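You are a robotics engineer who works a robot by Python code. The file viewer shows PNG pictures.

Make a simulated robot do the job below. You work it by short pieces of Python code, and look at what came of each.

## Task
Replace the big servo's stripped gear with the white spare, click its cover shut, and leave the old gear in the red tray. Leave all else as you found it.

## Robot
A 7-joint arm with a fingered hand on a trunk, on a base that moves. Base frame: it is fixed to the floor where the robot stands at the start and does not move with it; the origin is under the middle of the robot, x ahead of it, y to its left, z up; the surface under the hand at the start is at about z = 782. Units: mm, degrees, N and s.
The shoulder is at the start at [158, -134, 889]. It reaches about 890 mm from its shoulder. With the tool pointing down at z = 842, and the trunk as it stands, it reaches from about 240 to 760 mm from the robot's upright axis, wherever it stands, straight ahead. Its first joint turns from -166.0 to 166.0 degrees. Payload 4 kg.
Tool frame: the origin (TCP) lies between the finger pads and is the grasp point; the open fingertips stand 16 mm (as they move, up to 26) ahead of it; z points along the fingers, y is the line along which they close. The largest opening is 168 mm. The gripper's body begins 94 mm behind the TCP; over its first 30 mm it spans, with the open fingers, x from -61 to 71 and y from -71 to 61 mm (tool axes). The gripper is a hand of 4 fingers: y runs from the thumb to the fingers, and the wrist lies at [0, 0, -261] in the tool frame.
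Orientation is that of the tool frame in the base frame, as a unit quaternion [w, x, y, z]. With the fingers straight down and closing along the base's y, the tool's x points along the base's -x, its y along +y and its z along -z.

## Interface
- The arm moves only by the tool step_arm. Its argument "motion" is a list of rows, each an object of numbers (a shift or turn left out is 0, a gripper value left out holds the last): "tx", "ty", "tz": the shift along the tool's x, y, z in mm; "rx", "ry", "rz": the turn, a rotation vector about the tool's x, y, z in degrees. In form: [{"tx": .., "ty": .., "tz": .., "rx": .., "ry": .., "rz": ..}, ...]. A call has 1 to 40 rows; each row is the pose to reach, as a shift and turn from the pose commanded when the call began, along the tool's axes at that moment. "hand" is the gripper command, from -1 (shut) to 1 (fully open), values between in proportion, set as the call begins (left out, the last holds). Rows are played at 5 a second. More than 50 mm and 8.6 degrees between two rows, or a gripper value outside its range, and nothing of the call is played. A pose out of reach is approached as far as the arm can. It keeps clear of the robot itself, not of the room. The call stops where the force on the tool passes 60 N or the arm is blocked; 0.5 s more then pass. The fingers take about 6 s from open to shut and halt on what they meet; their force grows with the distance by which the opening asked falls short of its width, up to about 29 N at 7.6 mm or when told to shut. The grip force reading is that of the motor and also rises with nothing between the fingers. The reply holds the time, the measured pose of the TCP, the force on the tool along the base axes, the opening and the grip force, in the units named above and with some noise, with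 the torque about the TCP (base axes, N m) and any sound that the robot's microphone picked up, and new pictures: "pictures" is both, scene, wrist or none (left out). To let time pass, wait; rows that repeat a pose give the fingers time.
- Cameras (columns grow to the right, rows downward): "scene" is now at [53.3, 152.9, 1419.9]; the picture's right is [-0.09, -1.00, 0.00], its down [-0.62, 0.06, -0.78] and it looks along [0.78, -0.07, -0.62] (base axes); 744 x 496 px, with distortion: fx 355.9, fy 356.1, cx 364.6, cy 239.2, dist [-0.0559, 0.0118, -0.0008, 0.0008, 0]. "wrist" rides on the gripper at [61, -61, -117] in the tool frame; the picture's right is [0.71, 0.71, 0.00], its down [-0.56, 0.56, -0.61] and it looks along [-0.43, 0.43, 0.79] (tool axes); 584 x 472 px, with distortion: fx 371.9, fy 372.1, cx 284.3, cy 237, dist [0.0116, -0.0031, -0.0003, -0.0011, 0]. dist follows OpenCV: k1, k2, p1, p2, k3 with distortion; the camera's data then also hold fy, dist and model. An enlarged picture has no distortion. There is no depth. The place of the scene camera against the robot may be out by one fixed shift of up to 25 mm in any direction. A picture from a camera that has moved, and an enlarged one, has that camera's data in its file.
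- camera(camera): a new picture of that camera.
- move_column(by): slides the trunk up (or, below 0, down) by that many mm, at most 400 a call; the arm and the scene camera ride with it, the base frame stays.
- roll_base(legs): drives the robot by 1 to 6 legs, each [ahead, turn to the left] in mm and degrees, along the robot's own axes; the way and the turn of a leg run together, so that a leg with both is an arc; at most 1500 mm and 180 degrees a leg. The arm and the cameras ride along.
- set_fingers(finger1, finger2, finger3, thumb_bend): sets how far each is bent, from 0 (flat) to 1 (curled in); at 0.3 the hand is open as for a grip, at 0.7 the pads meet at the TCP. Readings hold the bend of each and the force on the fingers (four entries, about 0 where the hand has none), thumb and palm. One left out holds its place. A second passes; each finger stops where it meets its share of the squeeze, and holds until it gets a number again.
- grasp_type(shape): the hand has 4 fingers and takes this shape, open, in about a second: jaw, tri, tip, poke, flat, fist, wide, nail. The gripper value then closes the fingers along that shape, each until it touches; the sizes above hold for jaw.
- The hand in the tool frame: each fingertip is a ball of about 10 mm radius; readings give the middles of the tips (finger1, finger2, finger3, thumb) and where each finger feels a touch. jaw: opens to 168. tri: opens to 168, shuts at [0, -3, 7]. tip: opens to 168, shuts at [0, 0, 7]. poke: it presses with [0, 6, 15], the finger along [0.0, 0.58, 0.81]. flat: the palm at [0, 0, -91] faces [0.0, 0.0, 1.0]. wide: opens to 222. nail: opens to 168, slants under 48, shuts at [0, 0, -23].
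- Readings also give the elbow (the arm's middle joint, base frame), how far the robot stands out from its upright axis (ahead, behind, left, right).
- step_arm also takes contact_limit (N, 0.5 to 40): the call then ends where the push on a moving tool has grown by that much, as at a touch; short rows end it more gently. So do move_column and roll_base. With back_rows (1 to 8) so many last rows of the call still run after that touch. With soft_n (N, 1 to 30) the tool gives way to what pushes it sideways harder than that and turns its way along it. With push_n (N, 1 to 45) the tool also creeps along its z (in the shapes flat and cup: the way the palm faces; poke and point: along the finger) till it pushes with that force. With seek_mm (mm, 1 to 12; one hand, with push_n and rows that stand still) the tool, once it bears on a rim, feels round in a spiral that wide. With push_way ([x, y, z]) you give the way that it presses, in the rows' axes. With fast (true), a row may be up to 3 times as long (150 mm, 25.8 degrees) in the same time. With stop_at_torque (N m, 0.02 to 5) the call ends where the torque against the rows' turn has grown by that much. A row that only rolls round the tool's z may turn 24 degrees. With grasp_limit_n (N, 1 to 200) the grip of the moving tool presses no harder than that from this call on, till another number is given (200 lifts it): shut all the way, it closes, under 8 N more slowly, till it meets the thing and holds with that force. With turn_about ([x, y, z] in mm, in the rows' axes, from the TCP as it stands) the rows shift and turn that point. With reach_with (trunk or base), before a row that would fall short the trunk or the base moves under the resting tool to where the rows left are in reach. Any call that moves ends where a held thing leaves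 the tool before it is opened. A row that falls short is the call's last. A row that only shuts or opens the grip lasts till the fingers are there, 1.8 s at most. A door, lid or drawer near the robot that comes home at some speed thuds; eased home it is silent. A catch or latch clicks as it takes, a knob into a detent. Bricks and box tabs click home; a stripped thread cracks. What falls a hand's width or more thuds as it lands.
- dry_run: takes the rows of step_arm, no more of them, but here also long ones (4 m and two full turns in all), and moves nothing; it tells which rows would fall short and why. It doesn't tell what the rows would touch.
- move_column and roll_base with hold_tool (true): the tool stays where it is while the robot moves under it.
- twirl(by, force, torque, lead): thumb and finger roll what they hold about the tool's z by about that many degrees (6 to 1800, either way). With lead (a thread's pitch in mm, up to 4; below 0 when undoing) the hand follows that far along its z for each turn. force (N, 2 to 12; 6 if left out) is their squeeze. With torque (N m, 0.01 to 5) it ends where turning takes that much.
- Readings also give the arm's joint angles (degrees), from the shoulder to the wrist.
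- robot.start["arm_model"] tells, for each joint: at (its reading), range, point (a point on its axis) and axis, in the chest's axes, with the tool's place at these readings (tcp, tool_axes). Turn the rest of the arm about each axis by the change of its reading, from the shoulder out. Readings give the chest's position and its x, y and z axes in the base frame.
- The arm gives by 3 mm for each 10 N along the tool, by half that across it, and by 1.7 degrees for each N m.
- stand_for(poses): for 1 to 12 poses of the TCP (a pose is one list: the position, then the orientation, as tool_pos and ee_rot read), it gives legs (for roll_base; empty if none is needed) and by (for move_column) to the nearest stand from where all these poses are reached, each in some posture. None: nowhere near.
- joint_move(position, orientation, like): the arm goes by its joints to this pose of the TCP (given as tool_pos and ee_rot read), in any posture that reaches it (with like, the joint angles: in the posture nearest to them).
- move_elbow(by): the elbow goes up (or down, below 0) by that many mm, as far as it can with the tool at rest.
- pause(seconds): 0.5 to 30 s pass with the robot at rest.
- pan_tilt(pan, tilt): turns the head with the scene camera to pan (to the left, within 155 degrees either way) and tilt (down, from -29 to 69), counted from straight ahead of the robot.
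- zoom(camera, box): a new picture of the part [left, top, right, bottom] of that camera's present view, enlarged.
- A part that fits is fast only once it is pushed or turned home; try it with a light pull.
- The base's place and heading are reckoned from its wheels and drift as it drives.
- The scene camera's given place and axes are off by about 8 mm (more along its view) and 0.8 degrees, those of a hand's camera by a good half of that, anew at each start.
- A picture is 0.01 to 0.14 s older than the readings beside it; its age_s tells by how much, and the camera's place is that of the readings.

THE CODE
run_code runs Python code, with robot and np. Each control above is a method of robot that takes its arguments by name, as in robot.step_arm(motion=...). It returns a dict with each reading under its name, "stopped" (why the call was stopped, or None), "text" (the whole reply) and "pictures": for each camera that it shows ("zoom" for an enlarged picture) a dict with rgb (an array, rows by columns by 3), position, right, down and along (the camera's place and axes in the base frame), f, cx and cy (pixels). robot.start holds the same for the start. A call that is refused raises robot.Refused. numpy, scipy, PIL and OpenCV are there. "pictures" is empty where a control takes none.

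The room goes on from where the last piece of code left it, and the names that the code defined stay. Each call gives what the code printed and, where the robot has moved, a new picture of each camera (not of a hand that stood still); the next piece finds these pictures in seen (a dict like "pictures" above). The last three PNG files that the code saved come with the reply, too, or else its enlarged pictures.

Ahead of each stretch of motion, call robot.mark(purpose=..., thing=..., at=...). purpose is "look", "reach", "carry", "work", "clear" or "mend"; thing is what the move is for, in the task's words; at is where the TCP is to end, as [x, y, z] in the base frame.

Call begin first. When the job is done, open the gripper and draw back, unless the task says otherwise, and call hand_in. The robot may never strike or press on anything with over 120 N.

Request:
begin()

```text
The code runs in /workdir/runs/start0.
time_s: 0.0
tool_pos: [372.6, -103.7, 1024.8]
ee_rot: [-0.001, 0.0, 1.0, 0.0]
contact_force: [-0.1, 0.2, 0.6]
moment: [-0.01, 0.03, 0.0]
grip_width: 167.9
grasp_force: 0.0
shape: jaw
bend: [0.3, 0.3, 0.3, 0.3]
finger forces: [0.0, 0.0, 0.1, 0.0, 0.0, 0.0]
fingertips: [[92.3, 0.1, 6.9], [-0.1, 93.1, 6.8], [-92.9, -0.5, 7.0], [-1.0, -93.2, 6.5]]
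joint angles: [53.7, -61.5, -22.3, 107.6, 0.0, 94.7, -82.3]
elbow: [91.1, -144.9, 1225.9]
trunk travel left (down, up): [-453.0, 137.0]
robot x, y, heading: [2.8, -2.0, -0.1]
stands out: [477.0, 255.0, 267.0, 267.0]
chest position: [0.0, -0.3, 968.2]
chest axes: [[1.0, 0.0, 0.0], [0.0, 1.0, 0.0], [0.0, 0.0, 1.0]]
head pan, tilt: [-5.1, 38.5]
at 0 s; pictures: scene, wrist
```

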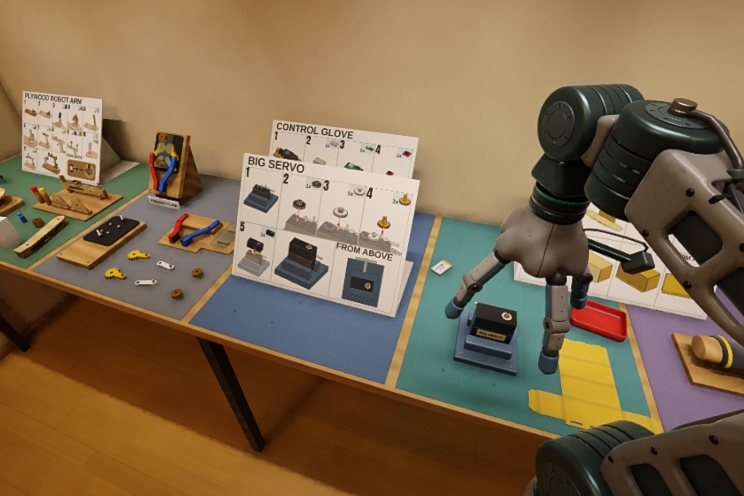

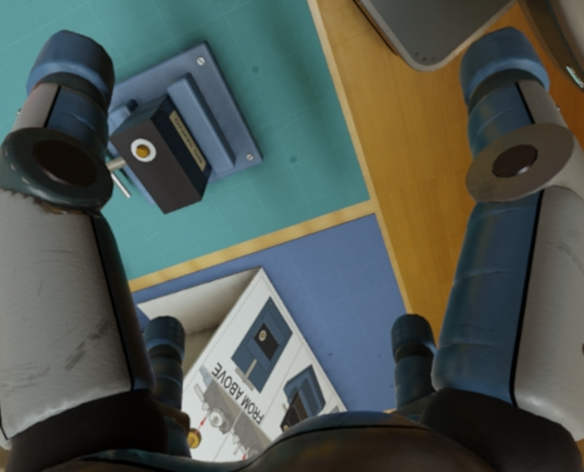

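```python
from PIL import Image
import cv2
def sv(p,name): Image.fromarray(p['rgb']).save(name)
def zm(cam,box,name):
    r=robot.zoom(camera=cam,box=box); p=r['pictures']['zoom']; sv(p,name); return p
z1=zm('scene',[225,140,425,320],'a.png')
z2=zm('scene',[420,240,640,390],'b.png')
z3=zm('wrist',[80,30,280,230],'c.png')
print(z1['rgb'].shape, {k:v for k,v in z1.items() if k!='rgb'})
print(robot.start.keys()); print(robot.start['arm_model'])
for k,p in robot.start['pictures'].items(): print(k,{a:b for a,b in p.items() if a!='rgb'})
```

```text
(500, 744, 3) {'position': array([  53.3,  152.9, 1419.9]), 'right': array([-0.0891, -0.996 ,  0.    ]), 'down': array([-0.6196,  0.0555, -0.783 ]), 'along': array([ 0.7798, -0.0698, -0.6221]), 'f': 976.8, 'cx': 482.8, 'cy': 275.5, 'age_s': 0.045}
dict_keys(['stopped', 'text', 'time_s', 'tool_pos', 'ee_rot', 'contact_force', 'moment', 'grip_width', 'grasp_force', 'shape', 'bend', 'finger forces', 'fingertips', 'joint angles', 'elbow', 'trunk travel left (down, up)', 'robot x, y, heading', 'stands out', 'chest position', 'chest axes', 'head pan, tilt', 'pictures', 'arm_model'])
{'at': [53.73, -61.47, -22.34, 107.62, 0.05, 94.72, -82.3], 'range': [[-164.0, 164.0], [-135.0, 135.0], [-84.0, 118.0], [2.0, 147.0], [-84.0, 84.0], [-115.0, 115.0], [-172.0, 172.0]], 'point': [[60.0, 0.0, -159.7], [158.2, -133.8, -79.7], [158.2, -133.8, 0.1], [92.4, -142.8, 256.3], [298.3, -114.7, 309.6], [372.3, -104.7, 315.7], [372.3, -104.7, 245.7]], 'axis': [[0.0, 0.0, -1.0], [0.0, 0.0, -1.0], [-0.1348, 0.9909, 0.0], [-0.1348, 0.9909, 0.0], [0.0816, 0.0111, -0.9966], [-0.134, 0.991, 0.0], [0.0, 0.0, -1.0]], 'slides': [False, False, False, False, False, False, False], 'tcp': [372.3, -104.7, 54.9], 'tool_axes': [[-1.0, 0.0, 0.0], [0.0, 1.0, 0.0], [0.0, 0.0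, -1.0]]}
scene {'position': array([  53.3,  152.9, 1419.9]), 'right': array([-0.0891, -0.996 ,  0.    ]), 'down': array([-0.6196,  0.0555, -0.783 ]), 'along': array([ 0.7798, -0.0698, -0.6221]), 'f': 355.9, 'cx': 364.6, 'cy': 239.2, 'fy': 356.1, 'dist': array([-0.0559,  0.0118, -0.0008,  0.0008,  0.    ]), 'model': 'radial', 'age_s': 0.045}
wrist {'position': array([ 310.6, -166.7, 1139.5]), 'right': array([-7.077e-01,  7.065e-01,  3.000e-04]), 'down': array([0.557 , 0.5577, 0.6154]), 'along': array([ 0.4346,  0.4357, -0.7882]), 'f': 371.9, 'cx': 284.3, 'cy': 237.0, 'fy': 372.1, 'dist': array([ 0.0116, -0.0031, -0.0003, -0.0011,  0.    ]), 'model': 'radial', 'age_s': 0.027}
at 0 s; pictures: a.png, b.png, c.png
```

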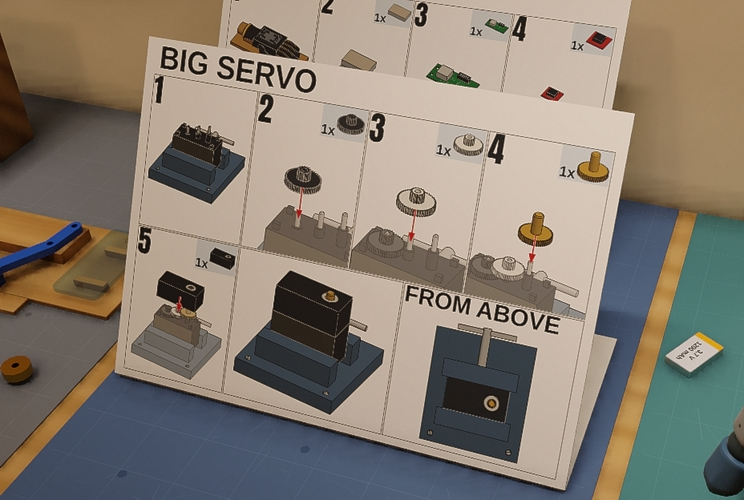

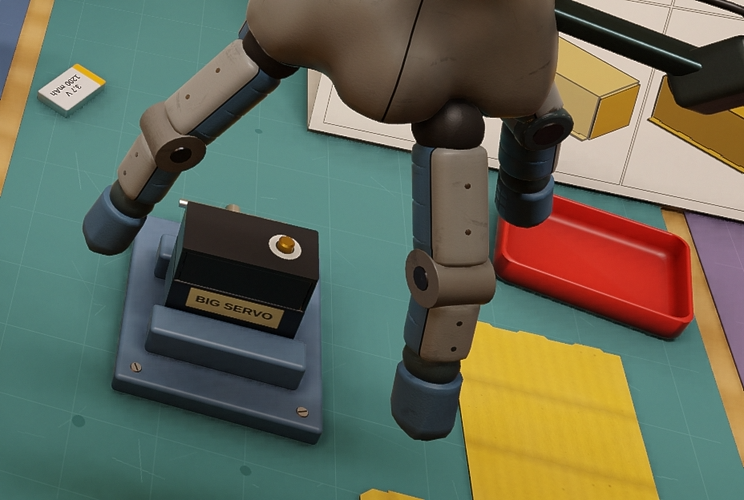

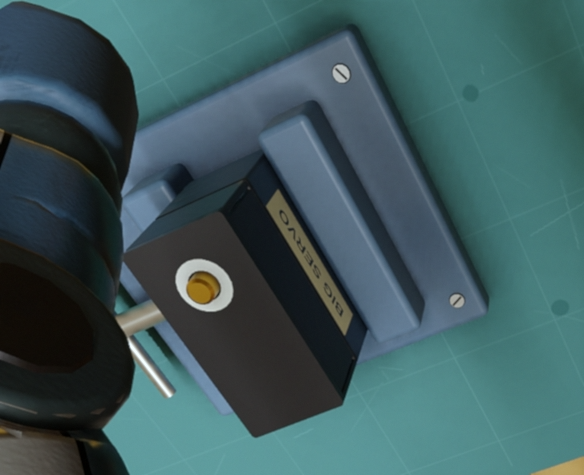

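```python
z1=zm('scene',[275,165,365,245],'a.png')
z2=zm('scene',[335,180,425,260],'b.png')
z3=zm('scene',[230,215,340,295],'c.png')
```

```text
at 0 s; pictures: a.png, b.png, c.png
```

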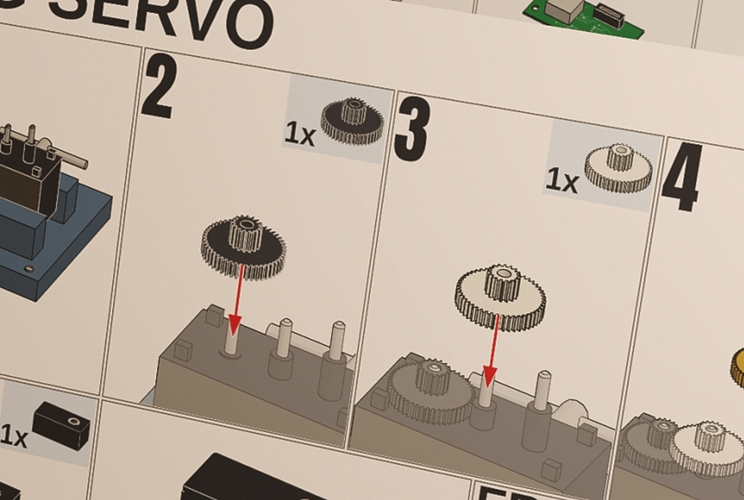

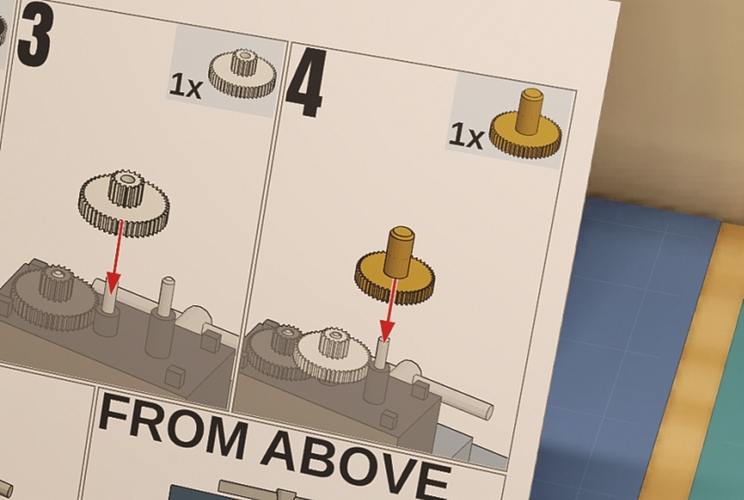

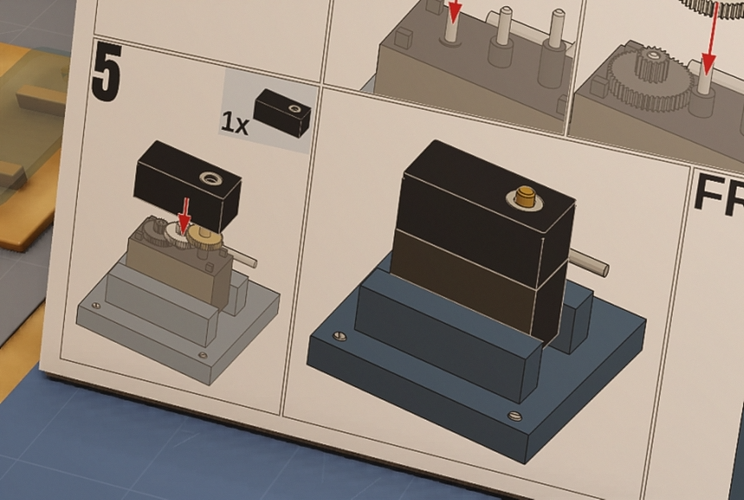

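```python
z1=zm('scene',[500,280,744,450],'a.png')
z2=zm('scene',[0,150,260,330],'b.png')
z3=zm('scene',[440,290,540,380],'c.png')
```

```text
at 0 s; pictures: a.png, b.png, c.png
```

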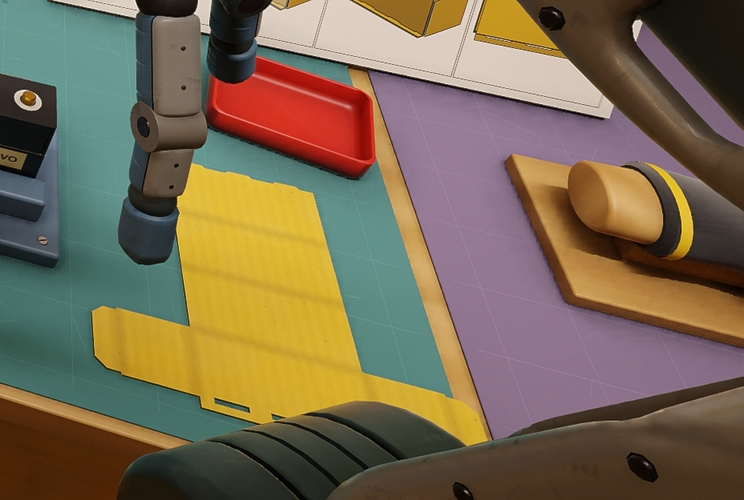

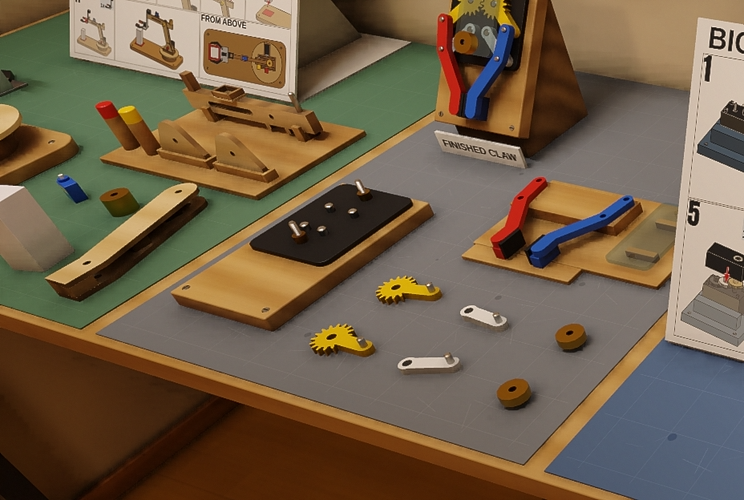

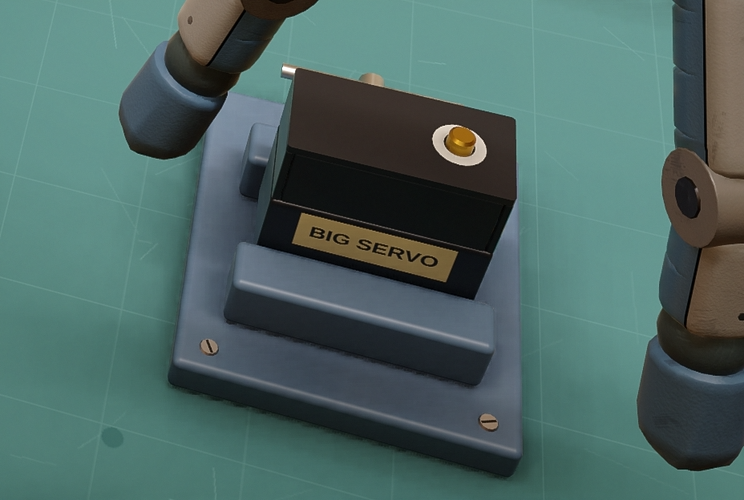

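```python
from scipy.spatial.transform import Rotation as Rot
def ray(p,u,v):
    if 'dist' in p and p.get('dist') is not None:
        K=np.array([[p['f'],0,p['cx']],[0,p.get('fy',p['f']),p['cy']],[0,0,1]])
        x,y=cv2.undistortPoints(np.array([[[u,v]]],float),K,np.array(p['dist']))[0,0]
    else:
        x=(u-p['cx'])/p['f']; y=(v-p['cy'])/p['f']
    d=np.array(p['along'])+x*np.array(p['right'])+y*np.array(p['down'])
    return np.array(p['position'],float), d/np.linalg.norm(d)
def onz(p,u,v,z):
    o,d=ray(p,u,v); return o+d*(z-o[2])/d[2]
def tri(*obs):
    A=np.zeros((3,3));b=np.zeros(3);R=[]
    for p,u,v in obs:
        o,d=ray(p,u,v);M=np.eye(3)-np.outer(d,d);A+=M;b+=M@o;R.append((o,M))
    X=np.linalg.solve(A,b)
    return X,[round(float(np.linalg.norm(M@(X-o))),2) for o,M in R]
def proj(p,X):
    d=np.array(X,float)-np.array(p['position'])
    c=np.array([d@p['right'],d@p['down'],d@p['along']])
    if 'dist' in p and p.get('dist') is not None:
        K=np.array([[p['f'],0,p['cx']],[0,p.get('fy',p['f']),p['cy']],[0,0,1]])
        return cv2.projectPoints(c[None],np.zeros(3),np.zeros(3),K,np.array(p['dist']))[0][0,0]
    return np.array([p['cx']+p['f']*c[0]/c[2],p['cy']+p['f']*c[1]/c[2]])
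np.set_printoptions(precision=2,suppress=True,linewidth=160)
S0=z3
W0=zm('wrist',[80,30,280,230],'c.png')
pairs={'shaft':((462,135),(200,290)),'FL':((288,147),(342,404)),'FR':((517,200),(222,210)),'BR':((515,118),(125,252)),'BL':((297,68),(255,437)),'scrL':((209,346),(457,300)),'scrR':((489,422),(341,73))}
for k,(a,b) in pairs.items(): print(k,*tri((S0,*a),(W0,*b)))
sc=robot.start['pictures']['scene']; wr=robot.start['pictures']['wrist']
print('spot',tri((S0,112,437),(W0,560,307)))
for n,uv in {'tray1':(572,322),'tray2':(622,341),'tray3':(627,313),'tray4':(585,299),'batt':(441,267),'edge1':(395,389),'edge2':(555,437),'hid':(555,330),'hid2':(540,270),'card':(516,280),'y1':(560,340),'y2':(529,392)}.items(): print(n,onz(sc,*uv,782))
zm('wrist',[0,0,200,160],'a.png');zm('wrist',[100,240,380,470],'b.png')
```

```text
shaft [ 464.68 -156.53  890.39] [1.11, 1.11]
FL [473.02 -98.84 880.35] [1.32, 1.32]
FR [ 439.63 -165.74  886.87] [2.05, 2.05]
BR [ 470.46 -178.58  889.82] [0.82, 0.82]
BL [ 504.29 -112.6   883.89] [0.32, 0.32]
scrL [448.15 -75.68 800.65] [2.17, 2.17]
scrR [ 409.85 -163.91  802.31] [4.13, 4.13]
spot (array([426.71, -36.09, 780.87]), [2.2, 2.2])
tray1 [ 510.73 -359.15  782.  ]
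tray2 [ 449.78 -441.94  782.  ]
tray3 [ 521.47 -504.6   782.  ]
tray4 [ 573.4  -428.77  782.  ]
batt [ 717.96 -108.26  782.  ]
edge1 [392.95  64.72 782.  ]
edge2 [ 276.78 -196.75  782.  ]
hid [ 493.76 -308.98  782.  ]
hid2 [ 682.   -366.01  782.  ]
card [ 652.59 -286.68  782.  ]
y1 [ 467.37 -306.73  782.  ]
y2 [ 361.14 -187.4   782.  ]
at 0 s; pictures: c.png, a.png, b.png
```

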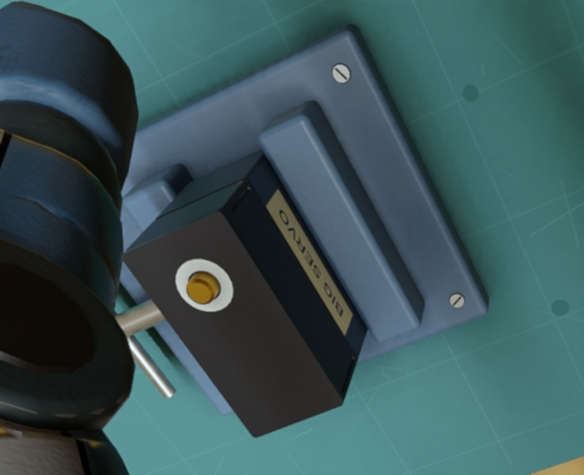

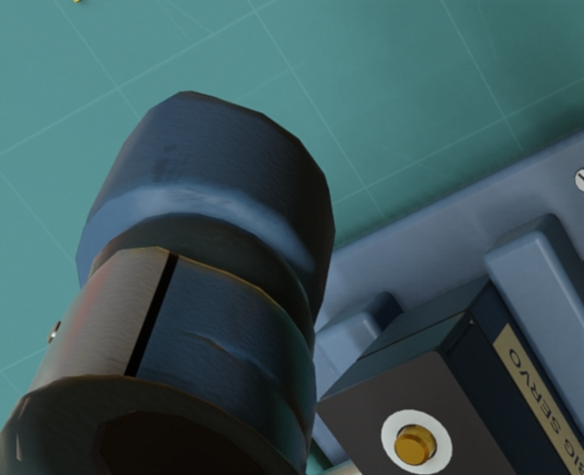

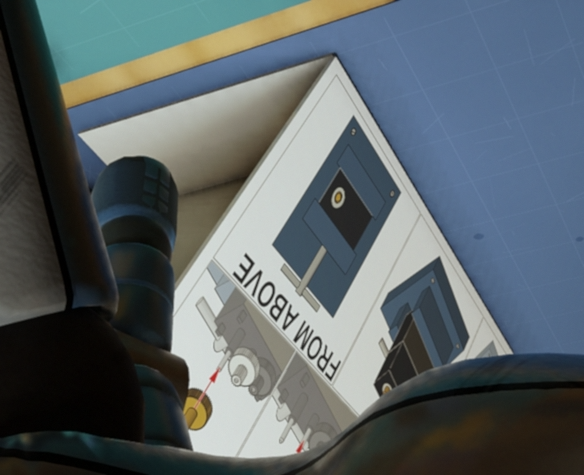

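```python
print(onz(wr,20,110,790), proj(sc,onz(wr,20,110,790)))
zm('wrist',[0,75,80,145],'a.png');zm('scene',[520,280,610,360],'b.png');zm('scene',[462,298,526,346],'c.png')
```

```text
[ 571.72 -254.67  790.  ] [518.16 302.91]
at 0 s; pictures: a.png, b.png, c.png
```

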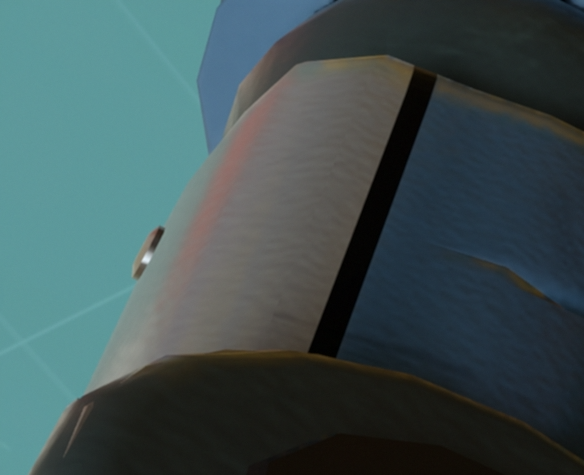

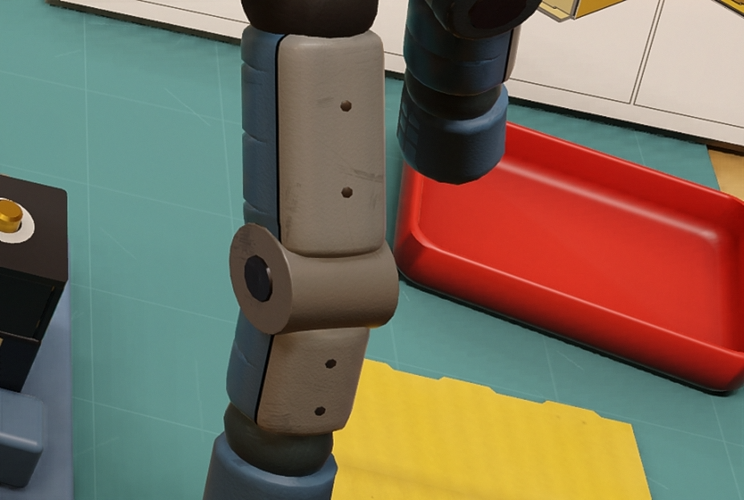

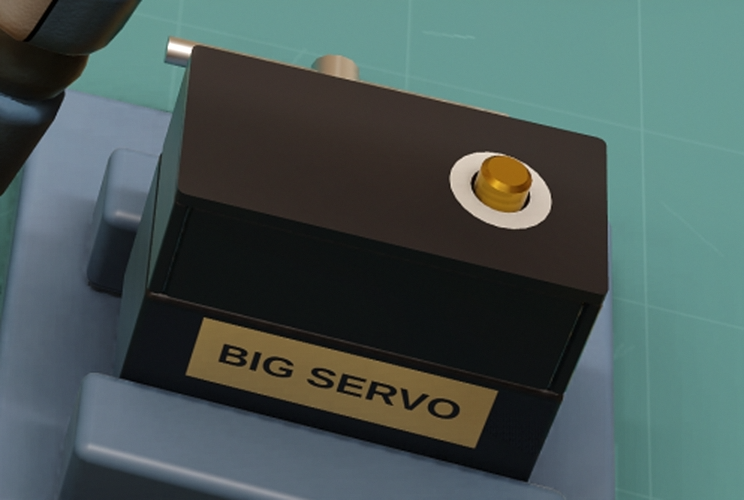

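```python
S1=robot.zoom(camera='scene',box=[462,298,526,346])['pictures']['zoom']
a=onz(sc,395,317,782);b=onz(sc,232,275,782);c=onz(sc,413,262,782)
print('card base',a,b,c, 'wrist',onz(wr,262,267,782),onz(wr,136,302,782))
o,d=ray(sc,420,180)
for z in (950,980,1000,1020,1040): print(z,onz(sc,420,180,z),onz(sc,244,153,z))
for z in (880,885,890):
    P=[onz(S1,*uv,z) for uv in [(177,199),(609,295),(607,139),(193,43)]]
    Q=[onz(W0,*uv,z) for uv in [(342,404),(222,210),(125,252),(255,437)]]
    for X in (P,Q):
        X=np.array(X);e=(X[1]-X[0]+X[2]-X[3])/2;f=(X[3]-X[0]+X[2]-X[1])/2
        print(z,X.mean(0),np.linalg.norm(e),np.linalg.norm(f),np.degrees(np.arctan2(e[1],e[0])),np.degrees(np.arctan2(f[1],f[0])))
def q2R(q): return Rot.from_quat([q[1],q[2],q[3],q[0]])
def R2q(R):
    x,y,z,w=R.as_quat(); return [w,x,y,z]
def Rdown(yaw):
    # tool y at azimuth yaw (deg), z down
    y=np.array([np.cos(np.radians(yaw)),np.sin(np.radians(yaw)),0]);z=np.array([0,0,-1.]);x=np.cross(y,z)
    return Rot.from_matrix(np.c_[x,y,z])
cmdP=np.array(robot.start['tool_pos'],float);cmdR=Rdown(90)
def row(P,R,P0=None,R0=None):
    P0=cmdP if P0 is None else P0; R0=cmdR if R0 is None else R0
    t=R0.inv().apply(np.array(P,float)-P0); r=np.degrees((R0.inv()*R).as_rotvec())
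    return dict(zip(['tx','ty','tz','rx','ry','rz'],[float(v) for v in (*t,*r)]))
for yaw in (-25,155,65):
    print(yaw,robot.dry_run(motion=[row([472,-139,950],Rdown(yaw)),row([472,-139,880],Rdown(yaw)),row([560,-260,900],Rdown(yaw)),row([560,-260,800],Rdown(yaw)),row([510,-430,840],Rdown(yaw))])['text'])
```

```text
card base [564.68  38.03 782.  ] [735.52 435.11 782.  ] [743.99 -38.6  782.  ] wrist [563.22  45.45 782.  ] [737.29 -34.38 782.  ]
950 [883.97 -71.14 950.  ] [1102.19  433.85  950.  ]
980 [830.94 -56.84 980.  ] [1035.22  415.91  980.  ]
1000 [ 795.58  -47.3  1000.  ] [ 990.58  403.95 1000.  ]
1020 [ 760.23  -37.76 1020.  ] [ 945.94  392.   1020.  ]
1040 [ 724.87  -28.23 1040.  ] [ 901.3   380.04 1040.  ]
880 [ 474.3  -141.83  880.  ] 77.09319677265634 39.55278846882085 -112.5787173422909 -23.281976794469045
880 [ 476.39 -138.51  880.  ] 73.24111302515009 35.311187617630665 -113.8627903719792 -22.602154521774718
885 [ 470.4 -139.1  885. ] 76.37923866214832 39.18649111311768 -112.57871734229093 -23.28197679446908
885 [ 473.2  -139.05  885.  ] 71.82991624239189 34.630817914015424 -113.8627903719792 -22.602154521774718
890 [ 466.5  -136.37  890.  ] 75.66528055164031 38.8201937574146 -112.57871734229091 -23.281976794469085
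890 [ 470.01 -139.6   890.  ] 70.41871945963369 33.950448210400154 -113.86279037197919 -22.60215452177476
-25 every row is in reach
fingertips at the last pose, as now bent (base frame): [[549.0, -347.0, 832.0], [594.0, -470.0, 832.0], [470.0, -515.0, 832.0], [425.0, -392.0, 832.0]]
155 every row is in reach
fingertips at the last pose, as now bent (base frame): [[470.0, -515.0, 832.0], [425.0, -392.0, 832.0], [549.0, -347.0, 832.0], [594.0, -470.0, 832.0]]
65 every row is in reach
fingertips at the last pose, as now bent (base frame): [[425.0, -392.0, 832.0], [549.0, -347.0, 832.0], [594.0, -470.0, 832.0], [470.0, -515.0, 832.0]]
at 0 s; pictures: scene, wrist, 017_zoom.png
```

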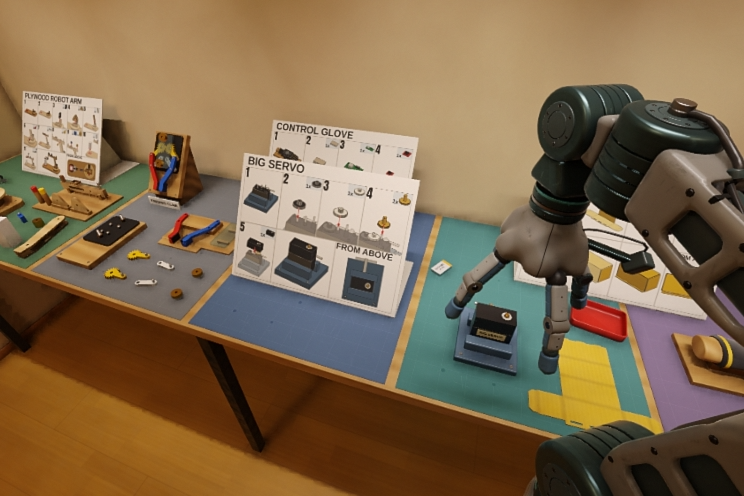

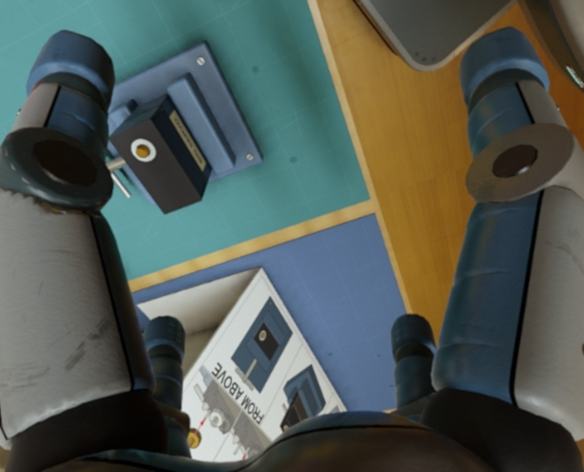

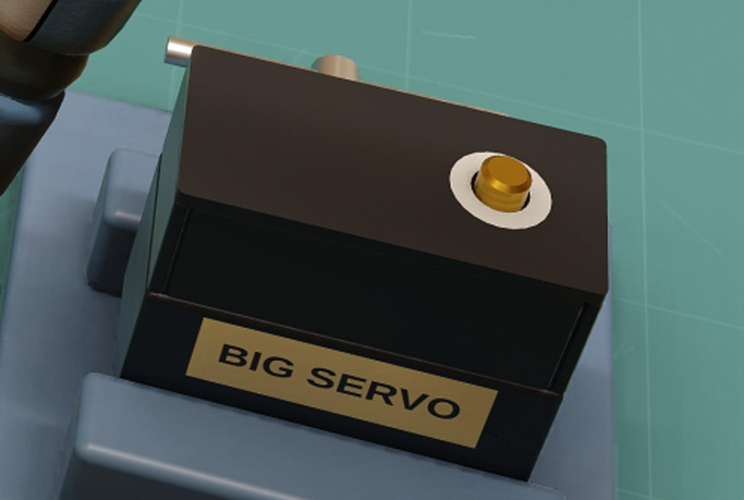

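```python
from scipy.spatial.transform import Slerp
last=robot.start
def show(r):
    print('t',r['time_s'],'pos',r['tool_pos'],'rot',np.degrees((q2R(r['ee_rot'])*cmdR.inv()).as_rotvec()),'F',r['contact_force'],'M',r['moment'],'w',r['grip_width'],'g',r['grasp_force'],'ff',r['finger forces'],'stop',r['stopped'])
    print('  tips',r['fingertips'],'cmd',cmdP)
    for l in r['text'].split('\n'):
        if not any(l.startswith(k) for k in ['time_s','tool_pos','ee_rot','contact_force','moment','grip_width','grasp_force','shape','bend','finger','joint ang','elbow','trunk','robot x','stands','chest','head pan']): print('  >',l)
def path(wps,step=25,dstep=7,ease=True):
    Ps=[cmdP]+[np.array(w[0],float) for w in wps];Rs=[cmdR]
    for w in wps: Rs.append(Rs[-1] if w[1] is None else w[1])
    L=[max(np.linalg.norm(Ps[i+1]-Ps[i])/step,np.degrees((Rs[i].inv()*Rs[i+1]).magnitude())/dstep,1e-6) for i in range(len(wps))]
    T=np.r_[0,np.cumsum(L)];n=max(1,int(np.ceil(T[-1]-1e-6)))
    if ease and n>=3:
        n+=1;w=np.ones(n);w[0]=w[-1]=0.5;ts=np.cumsum(w)/w.sum()*T[-1]
    else: ts=np.arange(1,n+1)/n*T[-1]
    ts=np.minimum(ts,T[-1]);sl=Slerp(T,Rot.concatenate(Rs));Pa=np.array(Ps)
    return [row([np.interp(t,T,Pa[:,k]) for k in range(3)],sl(t)) for t in ts],Ps[-1],Rs[-1]
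def go(*wps,step=25,dstep=7,hold=0,quiet=False,**kw):
    global cmdP,cmdR,last
    rows,P,R=path(wps,step,dstep); rows+= [rows[-1]]*hold
    r=robot.step_arm(motion=rows,**kw); last=r
    if r['stopped'] or 'push_n' in kw or 'soft_n' in kw:
        cmdP=np.array(r['tool_pos'],float); cmdR=R
    else: cmdP,cmdR=P,R
    if not quiet: show(r)
    return r
def hv(w): return float(np.clip(w/84-1,-1,1))
V={}
def look(name,X,half=60,cam='wrist',fn=None):
    r=robot.camera(camera=cam);p=r['pictures'][cam];H,Wd=p['rgb'].shape[:2]
    u,v=proj(p,X);hy=half*H/Wd
    u=np.clip(u,half,Wd-half);v=np.clip(v,hy,H-hy)
    r=robot.zoom(camera=cam,box=[int(u-half),int(v-hy),int(u+half),int(v+hy)]);z=r['pictures']['zoom']
    z['tp']=np.array(r.get('tool_pos',last['tool_pos']),float);z['tq']=r.get('ee_rot',last['ee_rot']);z['cmdP']=cmdP.copy();z['cmdR']=cmdR
    V[name]=z;sv(z,fn or name+'.png');return z
C=np.array([480,-138,850.])
look('w0',C,90)
robot.mark(purpose='reach',thing="big servo's cover",at=[480,-138,870])
go(([432,-124,1000],Rdown(25)),hand=hv(115))
look('w1',C,110)
go(([480,-138,945],Rdown(-23)))
look('w2',C,140)
print(last['joint angles'],last['chest position'])
```

```text
t 2.6 pos [433.3, -125.1, 1000.0] rot [-0.13  0.22 -0.09] F [0.4, 0.2, 0.2] M [-0.01, 0.03, -0.01] w 115.5 g 0.0 ff [0.0, 0.0, 0.1, 0.1, 0.1, 0.0] stop None
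  tips [[66.9, 0.4, 6.9], [0.5, 66.5, 7.0], [-67.3, 0.8, 7.3], [-0.4, -66.9, 6.6]] cmd [ 432. -124. 1000.]
  > joints allow a turn about the tool's z of: [230.0, -220.0]
t 4.6 pos [478.6, -138.9, 943.4] rot [ 0.22  0.29 -0.26] F [-0.1, -0.4, 0.8] M [0.0, -0.03, 0.0] w 115.5 g 0.0 ff [0.0, 0.0, 0.1, 0.0, 0.0, 0.0] stop None
  tips [[66.9, 0.4, 6.9], [0.5, 66.5, 7.0], [-67.3, 0.8, 7.3], [-0.4, -66.9, 6.6]] cmd [ 480. -138.  945.]
  > joints allow a turn about the tool's z of: [170.0, -190.0]
[41.8, -35.8, -5.5, 108.4, -1.0, 77.4, 18.3] [0.1, -0.3, 968.4]
at 5 s; pictures: scene, wrist, w0.png, w1.png, w2.png
```

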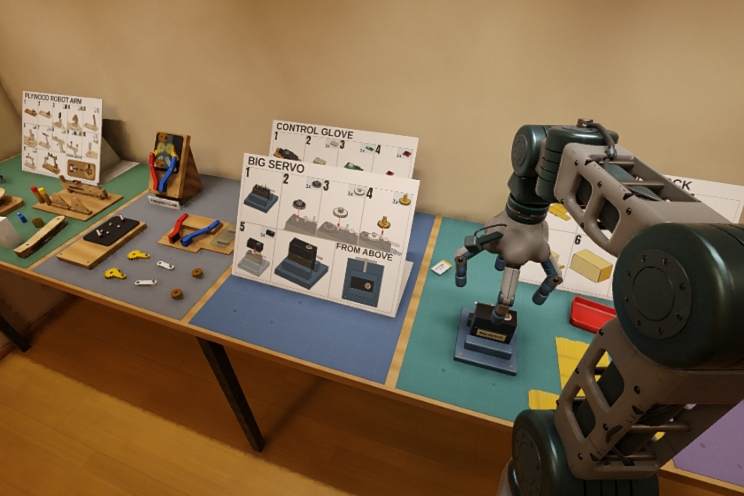

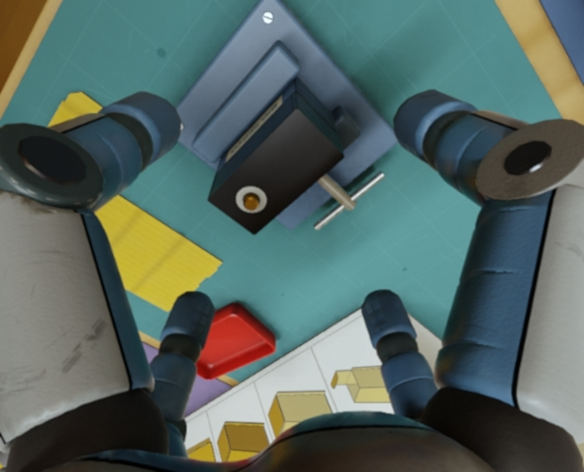

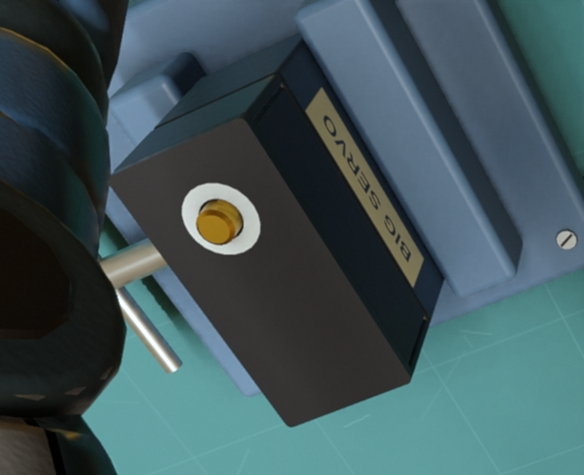

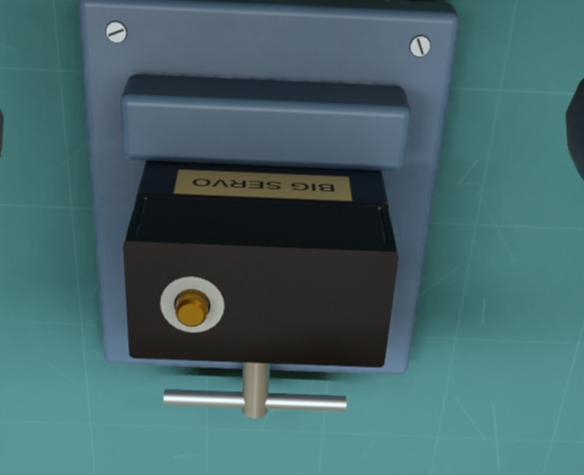

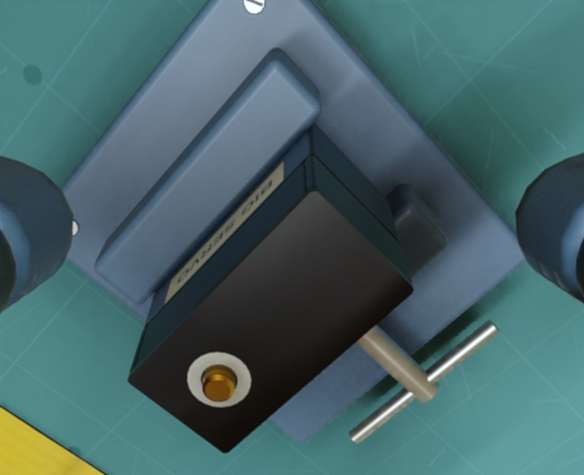

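```python
zm('scene',[380,190,560,310],'a.png');zm('scene',[0,160,130,270],'b.png');zm('scene',[130,170,270,290],'c.png')
```

```text
at 5 s; pictures: a.png, b.png, c.png
```

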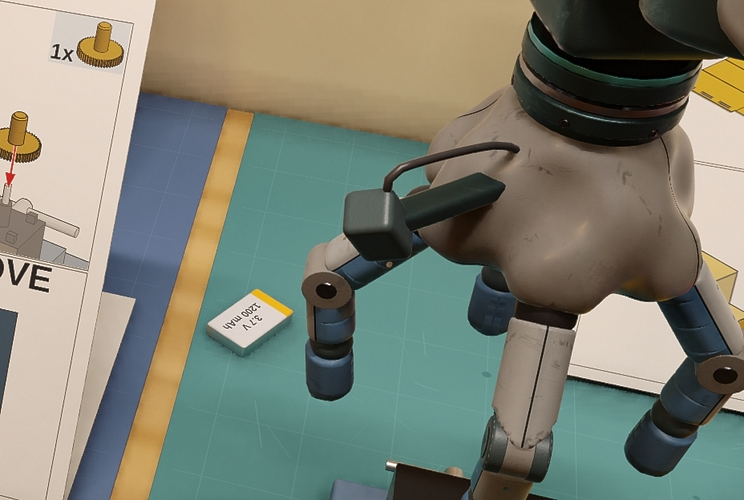

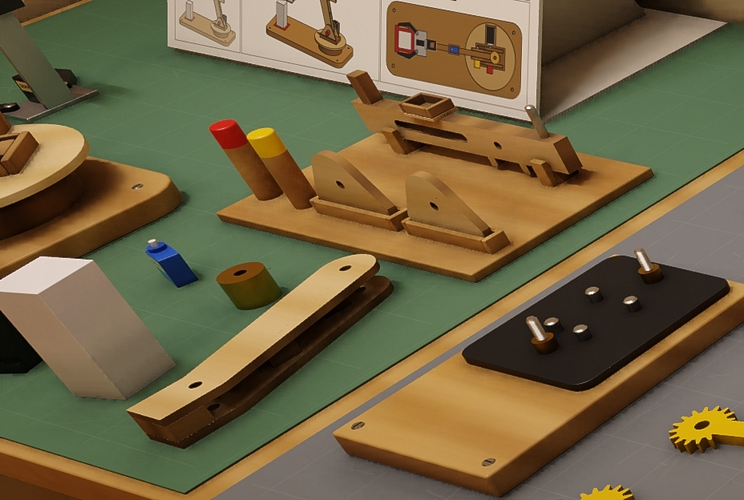

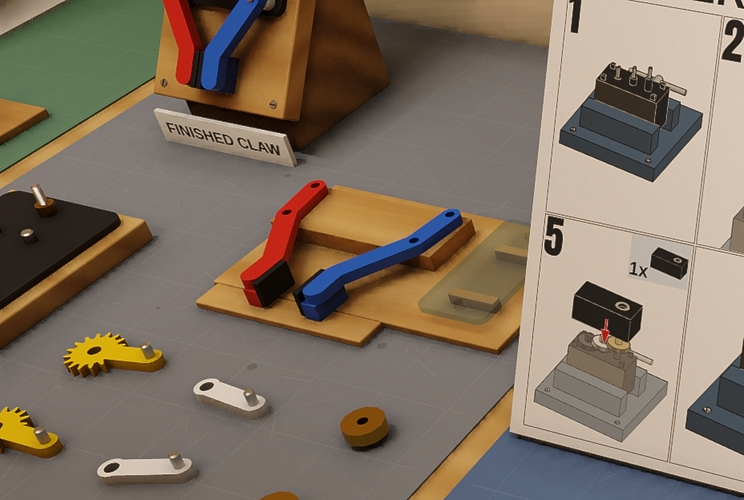

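```python
zm('wrist',[130,260,330,420],'a.png');zm('wrist',[330,180,500,380],'b.png');zm('wrist',[380,0,584,160],'c.png')
```

```text
at 5 s; pictures: a.png, b.png, c.png
```

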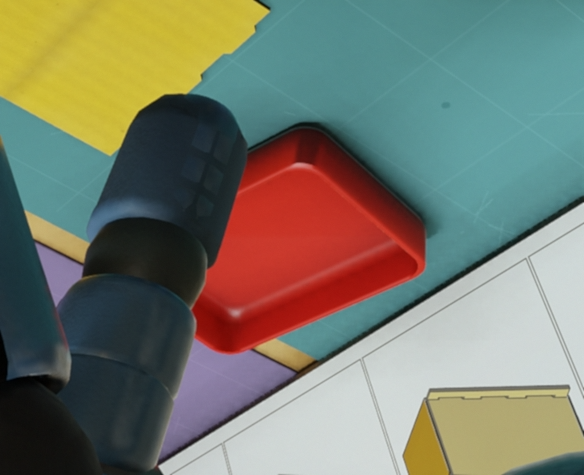

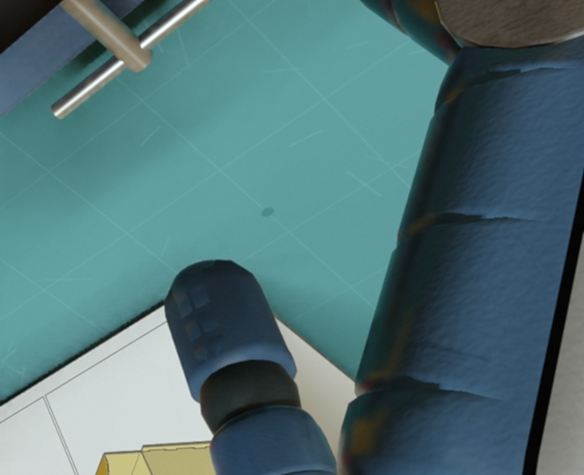

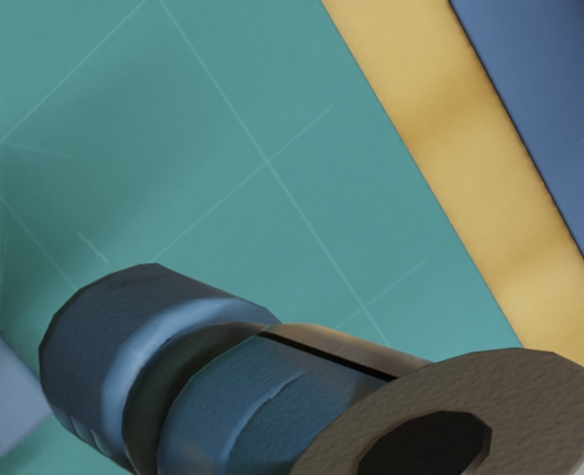

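```python
robot.mark(purpose='look',thing='white spare gear',at=list(cmdP))
r=robot.pan_tilt(pan=-60,tilt=36);sR=r['pictures']['scene']
```

```text
at 6 s; pictures: scene, wrist
```

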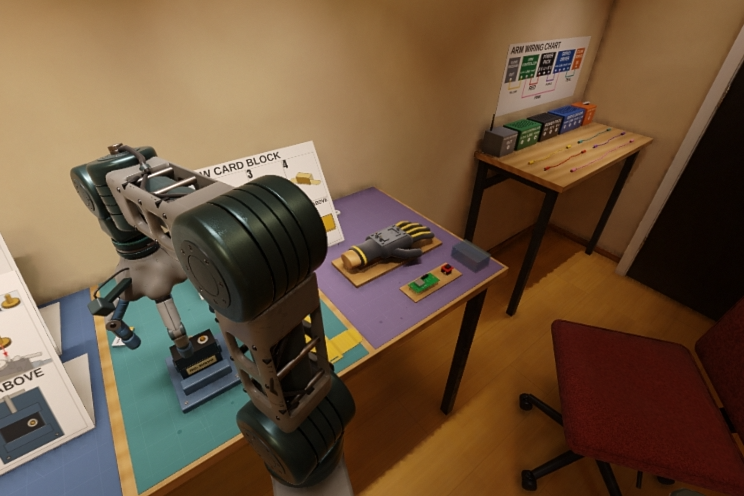

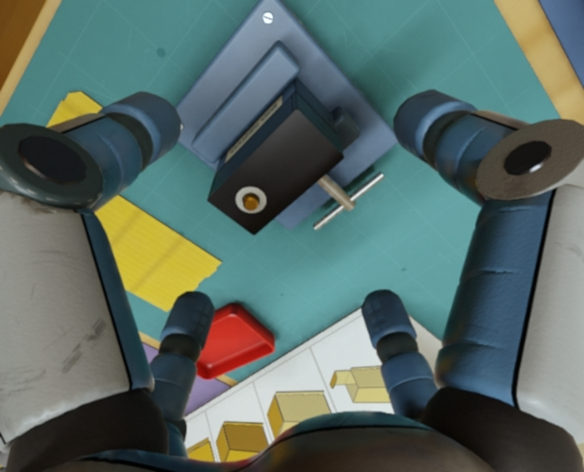

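```python
zm('scene',[310,180,520,370],'a.png');zm('scene',[470,90,660,200],'b.png');zm('scene',[0,270,150,430],'c.png')
```

```text
at 6 s; pictures: a.png, b.png, c.png
```

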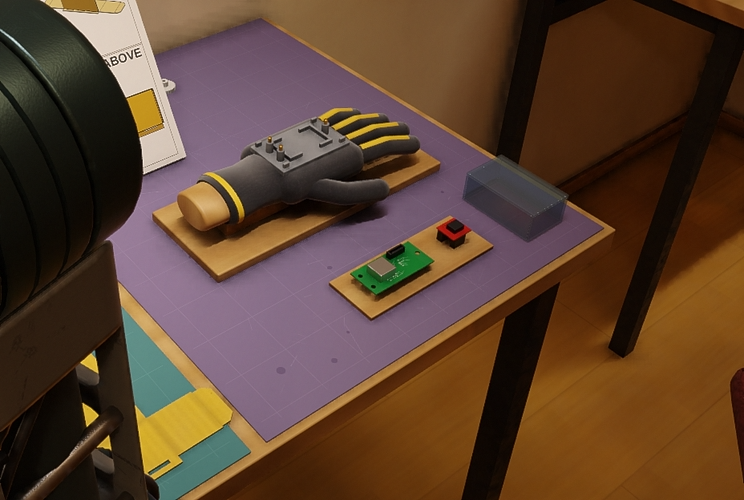

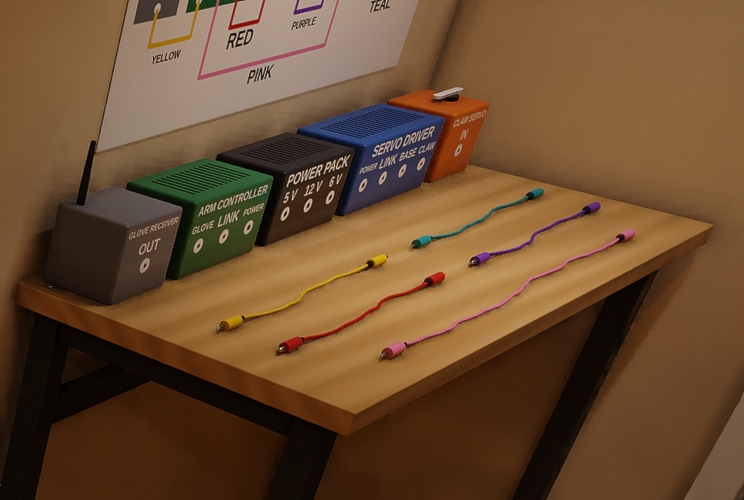

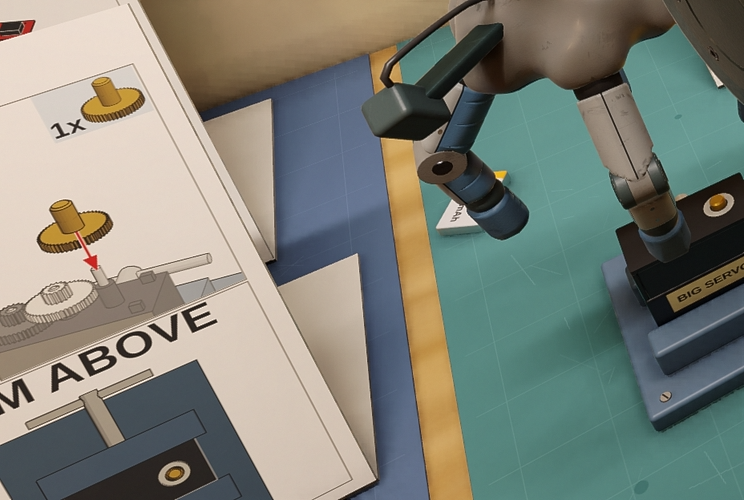

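```python
G=zm('scene',[310,192,370,232],'a.png');G2=zm('scene',[270,130,450,290],'b.png')
for n,uv in {'gear':(337,213),'cardBR':(344,240),'tableBR':(375,187),'tableFR':(509,267),'glove1':(331,262),'glove2':(357,287),'glove3':(442,243),'tableF':(378,350),'tableF2':(150,494)}.items(): print(n,onz(sR,*uv,782))
for z in (1000,1030,1060,1090): print(z,onz(sR,313,141,z))
print(sR['position'])
```

```text
gear [ 598.48 -788.19  782.  ]
cardBR [ 493.11 -668.33  782.  ]
tableBR [  576.8  -1019.53   782.  ]
tableFR [  24.8  -790.77  782.  ]
glove1 [ 467.99 -561.16  782.  ]
glove2 [ 352.13 -510.95  782.  ]
glove3 [ 227.33 -803.93  782.  ]
tableF [ 212.   -365.56  782.  ]
tableF2 [391.83  61.19 782.  ]
1000 [ 713.32 -835.31 1000.  ]
1030 [ 662.84 -771.94 1030.  ]
1060 [ 612.37 -708.58 1060.  ]
1090 [ 561.89 -645.21 1090.  ]
[  -1.8   62.4 1425. ]
at 6 s; pictures: a.png, b.png
```

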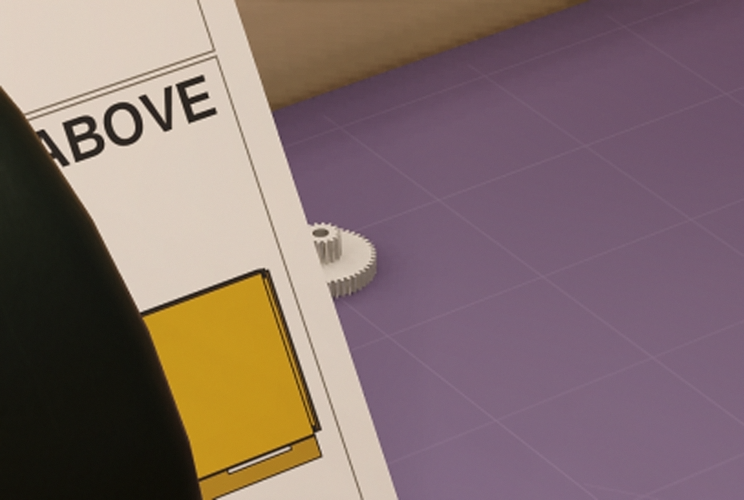

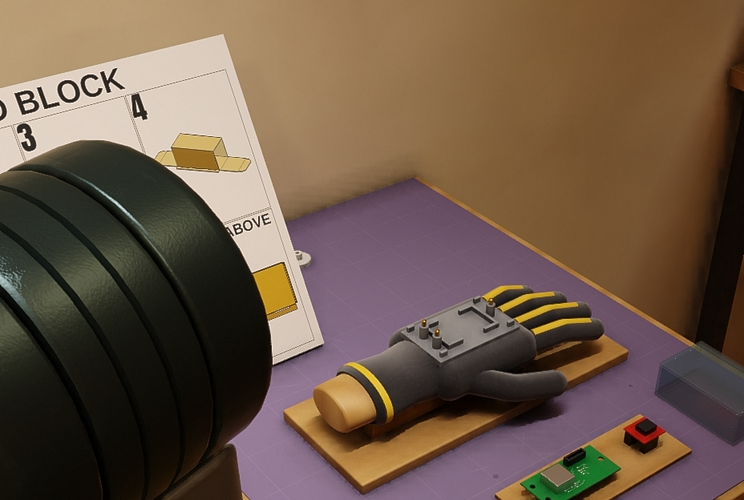

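```python
n_=np.array([np.cos(np.radians(-23)),np.sin(np.radians(-23)),0]);t_=np.array([n_[1],-n_[0],0])
def nt(X): return np.array([X@n_,X@t_,X[2]])
print('base corner',onz(wr,425,70,200),onz(wr,425,70,300))
for nm,p,uv,z in [('legR',sR,(446,413),0),('legL',sc,(260,451),0),('chair',sR,(553,322),480),('chair2',sR,(567,450),480),('wheel',sR,(525,405),20),('wheel2',sR,(527,480),20),('leg2',sR,(511,315),0),('gear',G,(328,258),788),('geartop',G,(320,232),797),('back1',G,(275,110),782),('back2',G,(585,2),782),('cardBR',G2,(324,346),782),('cardTR',G2,(222,35),1057),('tblBR',G2,(418,177),782),('tblFR',sR,(509,267),782),('tblF',sR,(150,494),782),('tblB',sc,(441,217),782),('cardBL',sc,(514,279),782)]:
    X=onz(p,*uv,z);print(nm,X,nt(X))
g=onz(G,328,258,788)
for yaw in (137,157,112,-68):
  print(yaw,robot.stand_for(poses=[[480,-138,850]+R2q(Rdown(-23)),[g[0],g[1],800]+R2q(Rdown(yaw)),[g[0],g[1],860]+R2q(Rdown(yaw)),[510,-430,830]+R2q(Rdown(-23))])['text'])
zm('scene',[340,130,560,330],'a.png');zm('scene',[200,330,460,496],'b.png')
print(last['stands out'])
```

```text
base corner [238.36 233.49 200.  ] [246.05 190.9  300.  ]
legR [  80.94 -749.62    0.  ] [367.41 658.4    0.  ]
legL [606.49 494.5    0.  ] [ 365.06 -692.17    0.  ]
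chair [-161.14 -966.75  480.  ] [229.41 952.86 480.  ]
chair2 [-250.5  -532.15  480.  ] [-22.65 587.73 480.  ]
wheel [-195.93 -930.71   20.  ] [183.3  933.28  20.  ]
wheel2 [-257.57 -642.72   20.  ] [ 14.04 692.27  20.  ]
leg2 [  -37.34 -1430.61     0.  ] [ 524.62 1331.47    0.  ]
gear [ 595.97 -781.32  788.  ] [853.88 486.34 788.  ]
geartop [ 596.89 -779.51  797.  ] [854.02 484.32 797.  ]
back1 [ 660.48 -849.79  782.  ] [940.01 524.16 782.  ]
back2 [ 615.9  -951.26  782.  ] [938.63 634.99 782.  ]
cardBR [ 490.3  -666.27  782.  ] [711.65 421.73 782.  ]
cardTR [ 620.94 -714.16 1057.  ] [ 850.62  414.77 1057.  ]
tblBR [  581.07 -1024.76   782.  ] [935.29 716.25 782.  ]
tblFR [  24.8  -790.77  782.  ] [331.81 718.21 782.  ]
tblF [391.83  61.19 782.  ] [ 336.77 -209.42  782.  ]
tblB [ 942.84 -167.09  782.  ] [ 933.18 -214.59  782.  ]
cardBL [ 656.55 -283.04  782.  ] [714.95   4.   782.  ]
137 legs: [[0.0, -63.4], [335.4, 0.0], [0.0, 63.4]]
by: 100.0
157 legs: [[0.0, -63.4], [335.4, 0.0], [0.0, 63.4]]
by: 100.0
112 legs: [[0.0, -63.4], [335.4, 0.0], [0.0, 63.4]]
by: 100.0
-68 legs: [[0.0, -63.4], [335.4, 0.0], [0.0, 63.4]]
by: 100.0
[571.0, 255.0, 267.0, 267.0]
at 6 s; pictures: scene, wrist, a.png, b.png
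```

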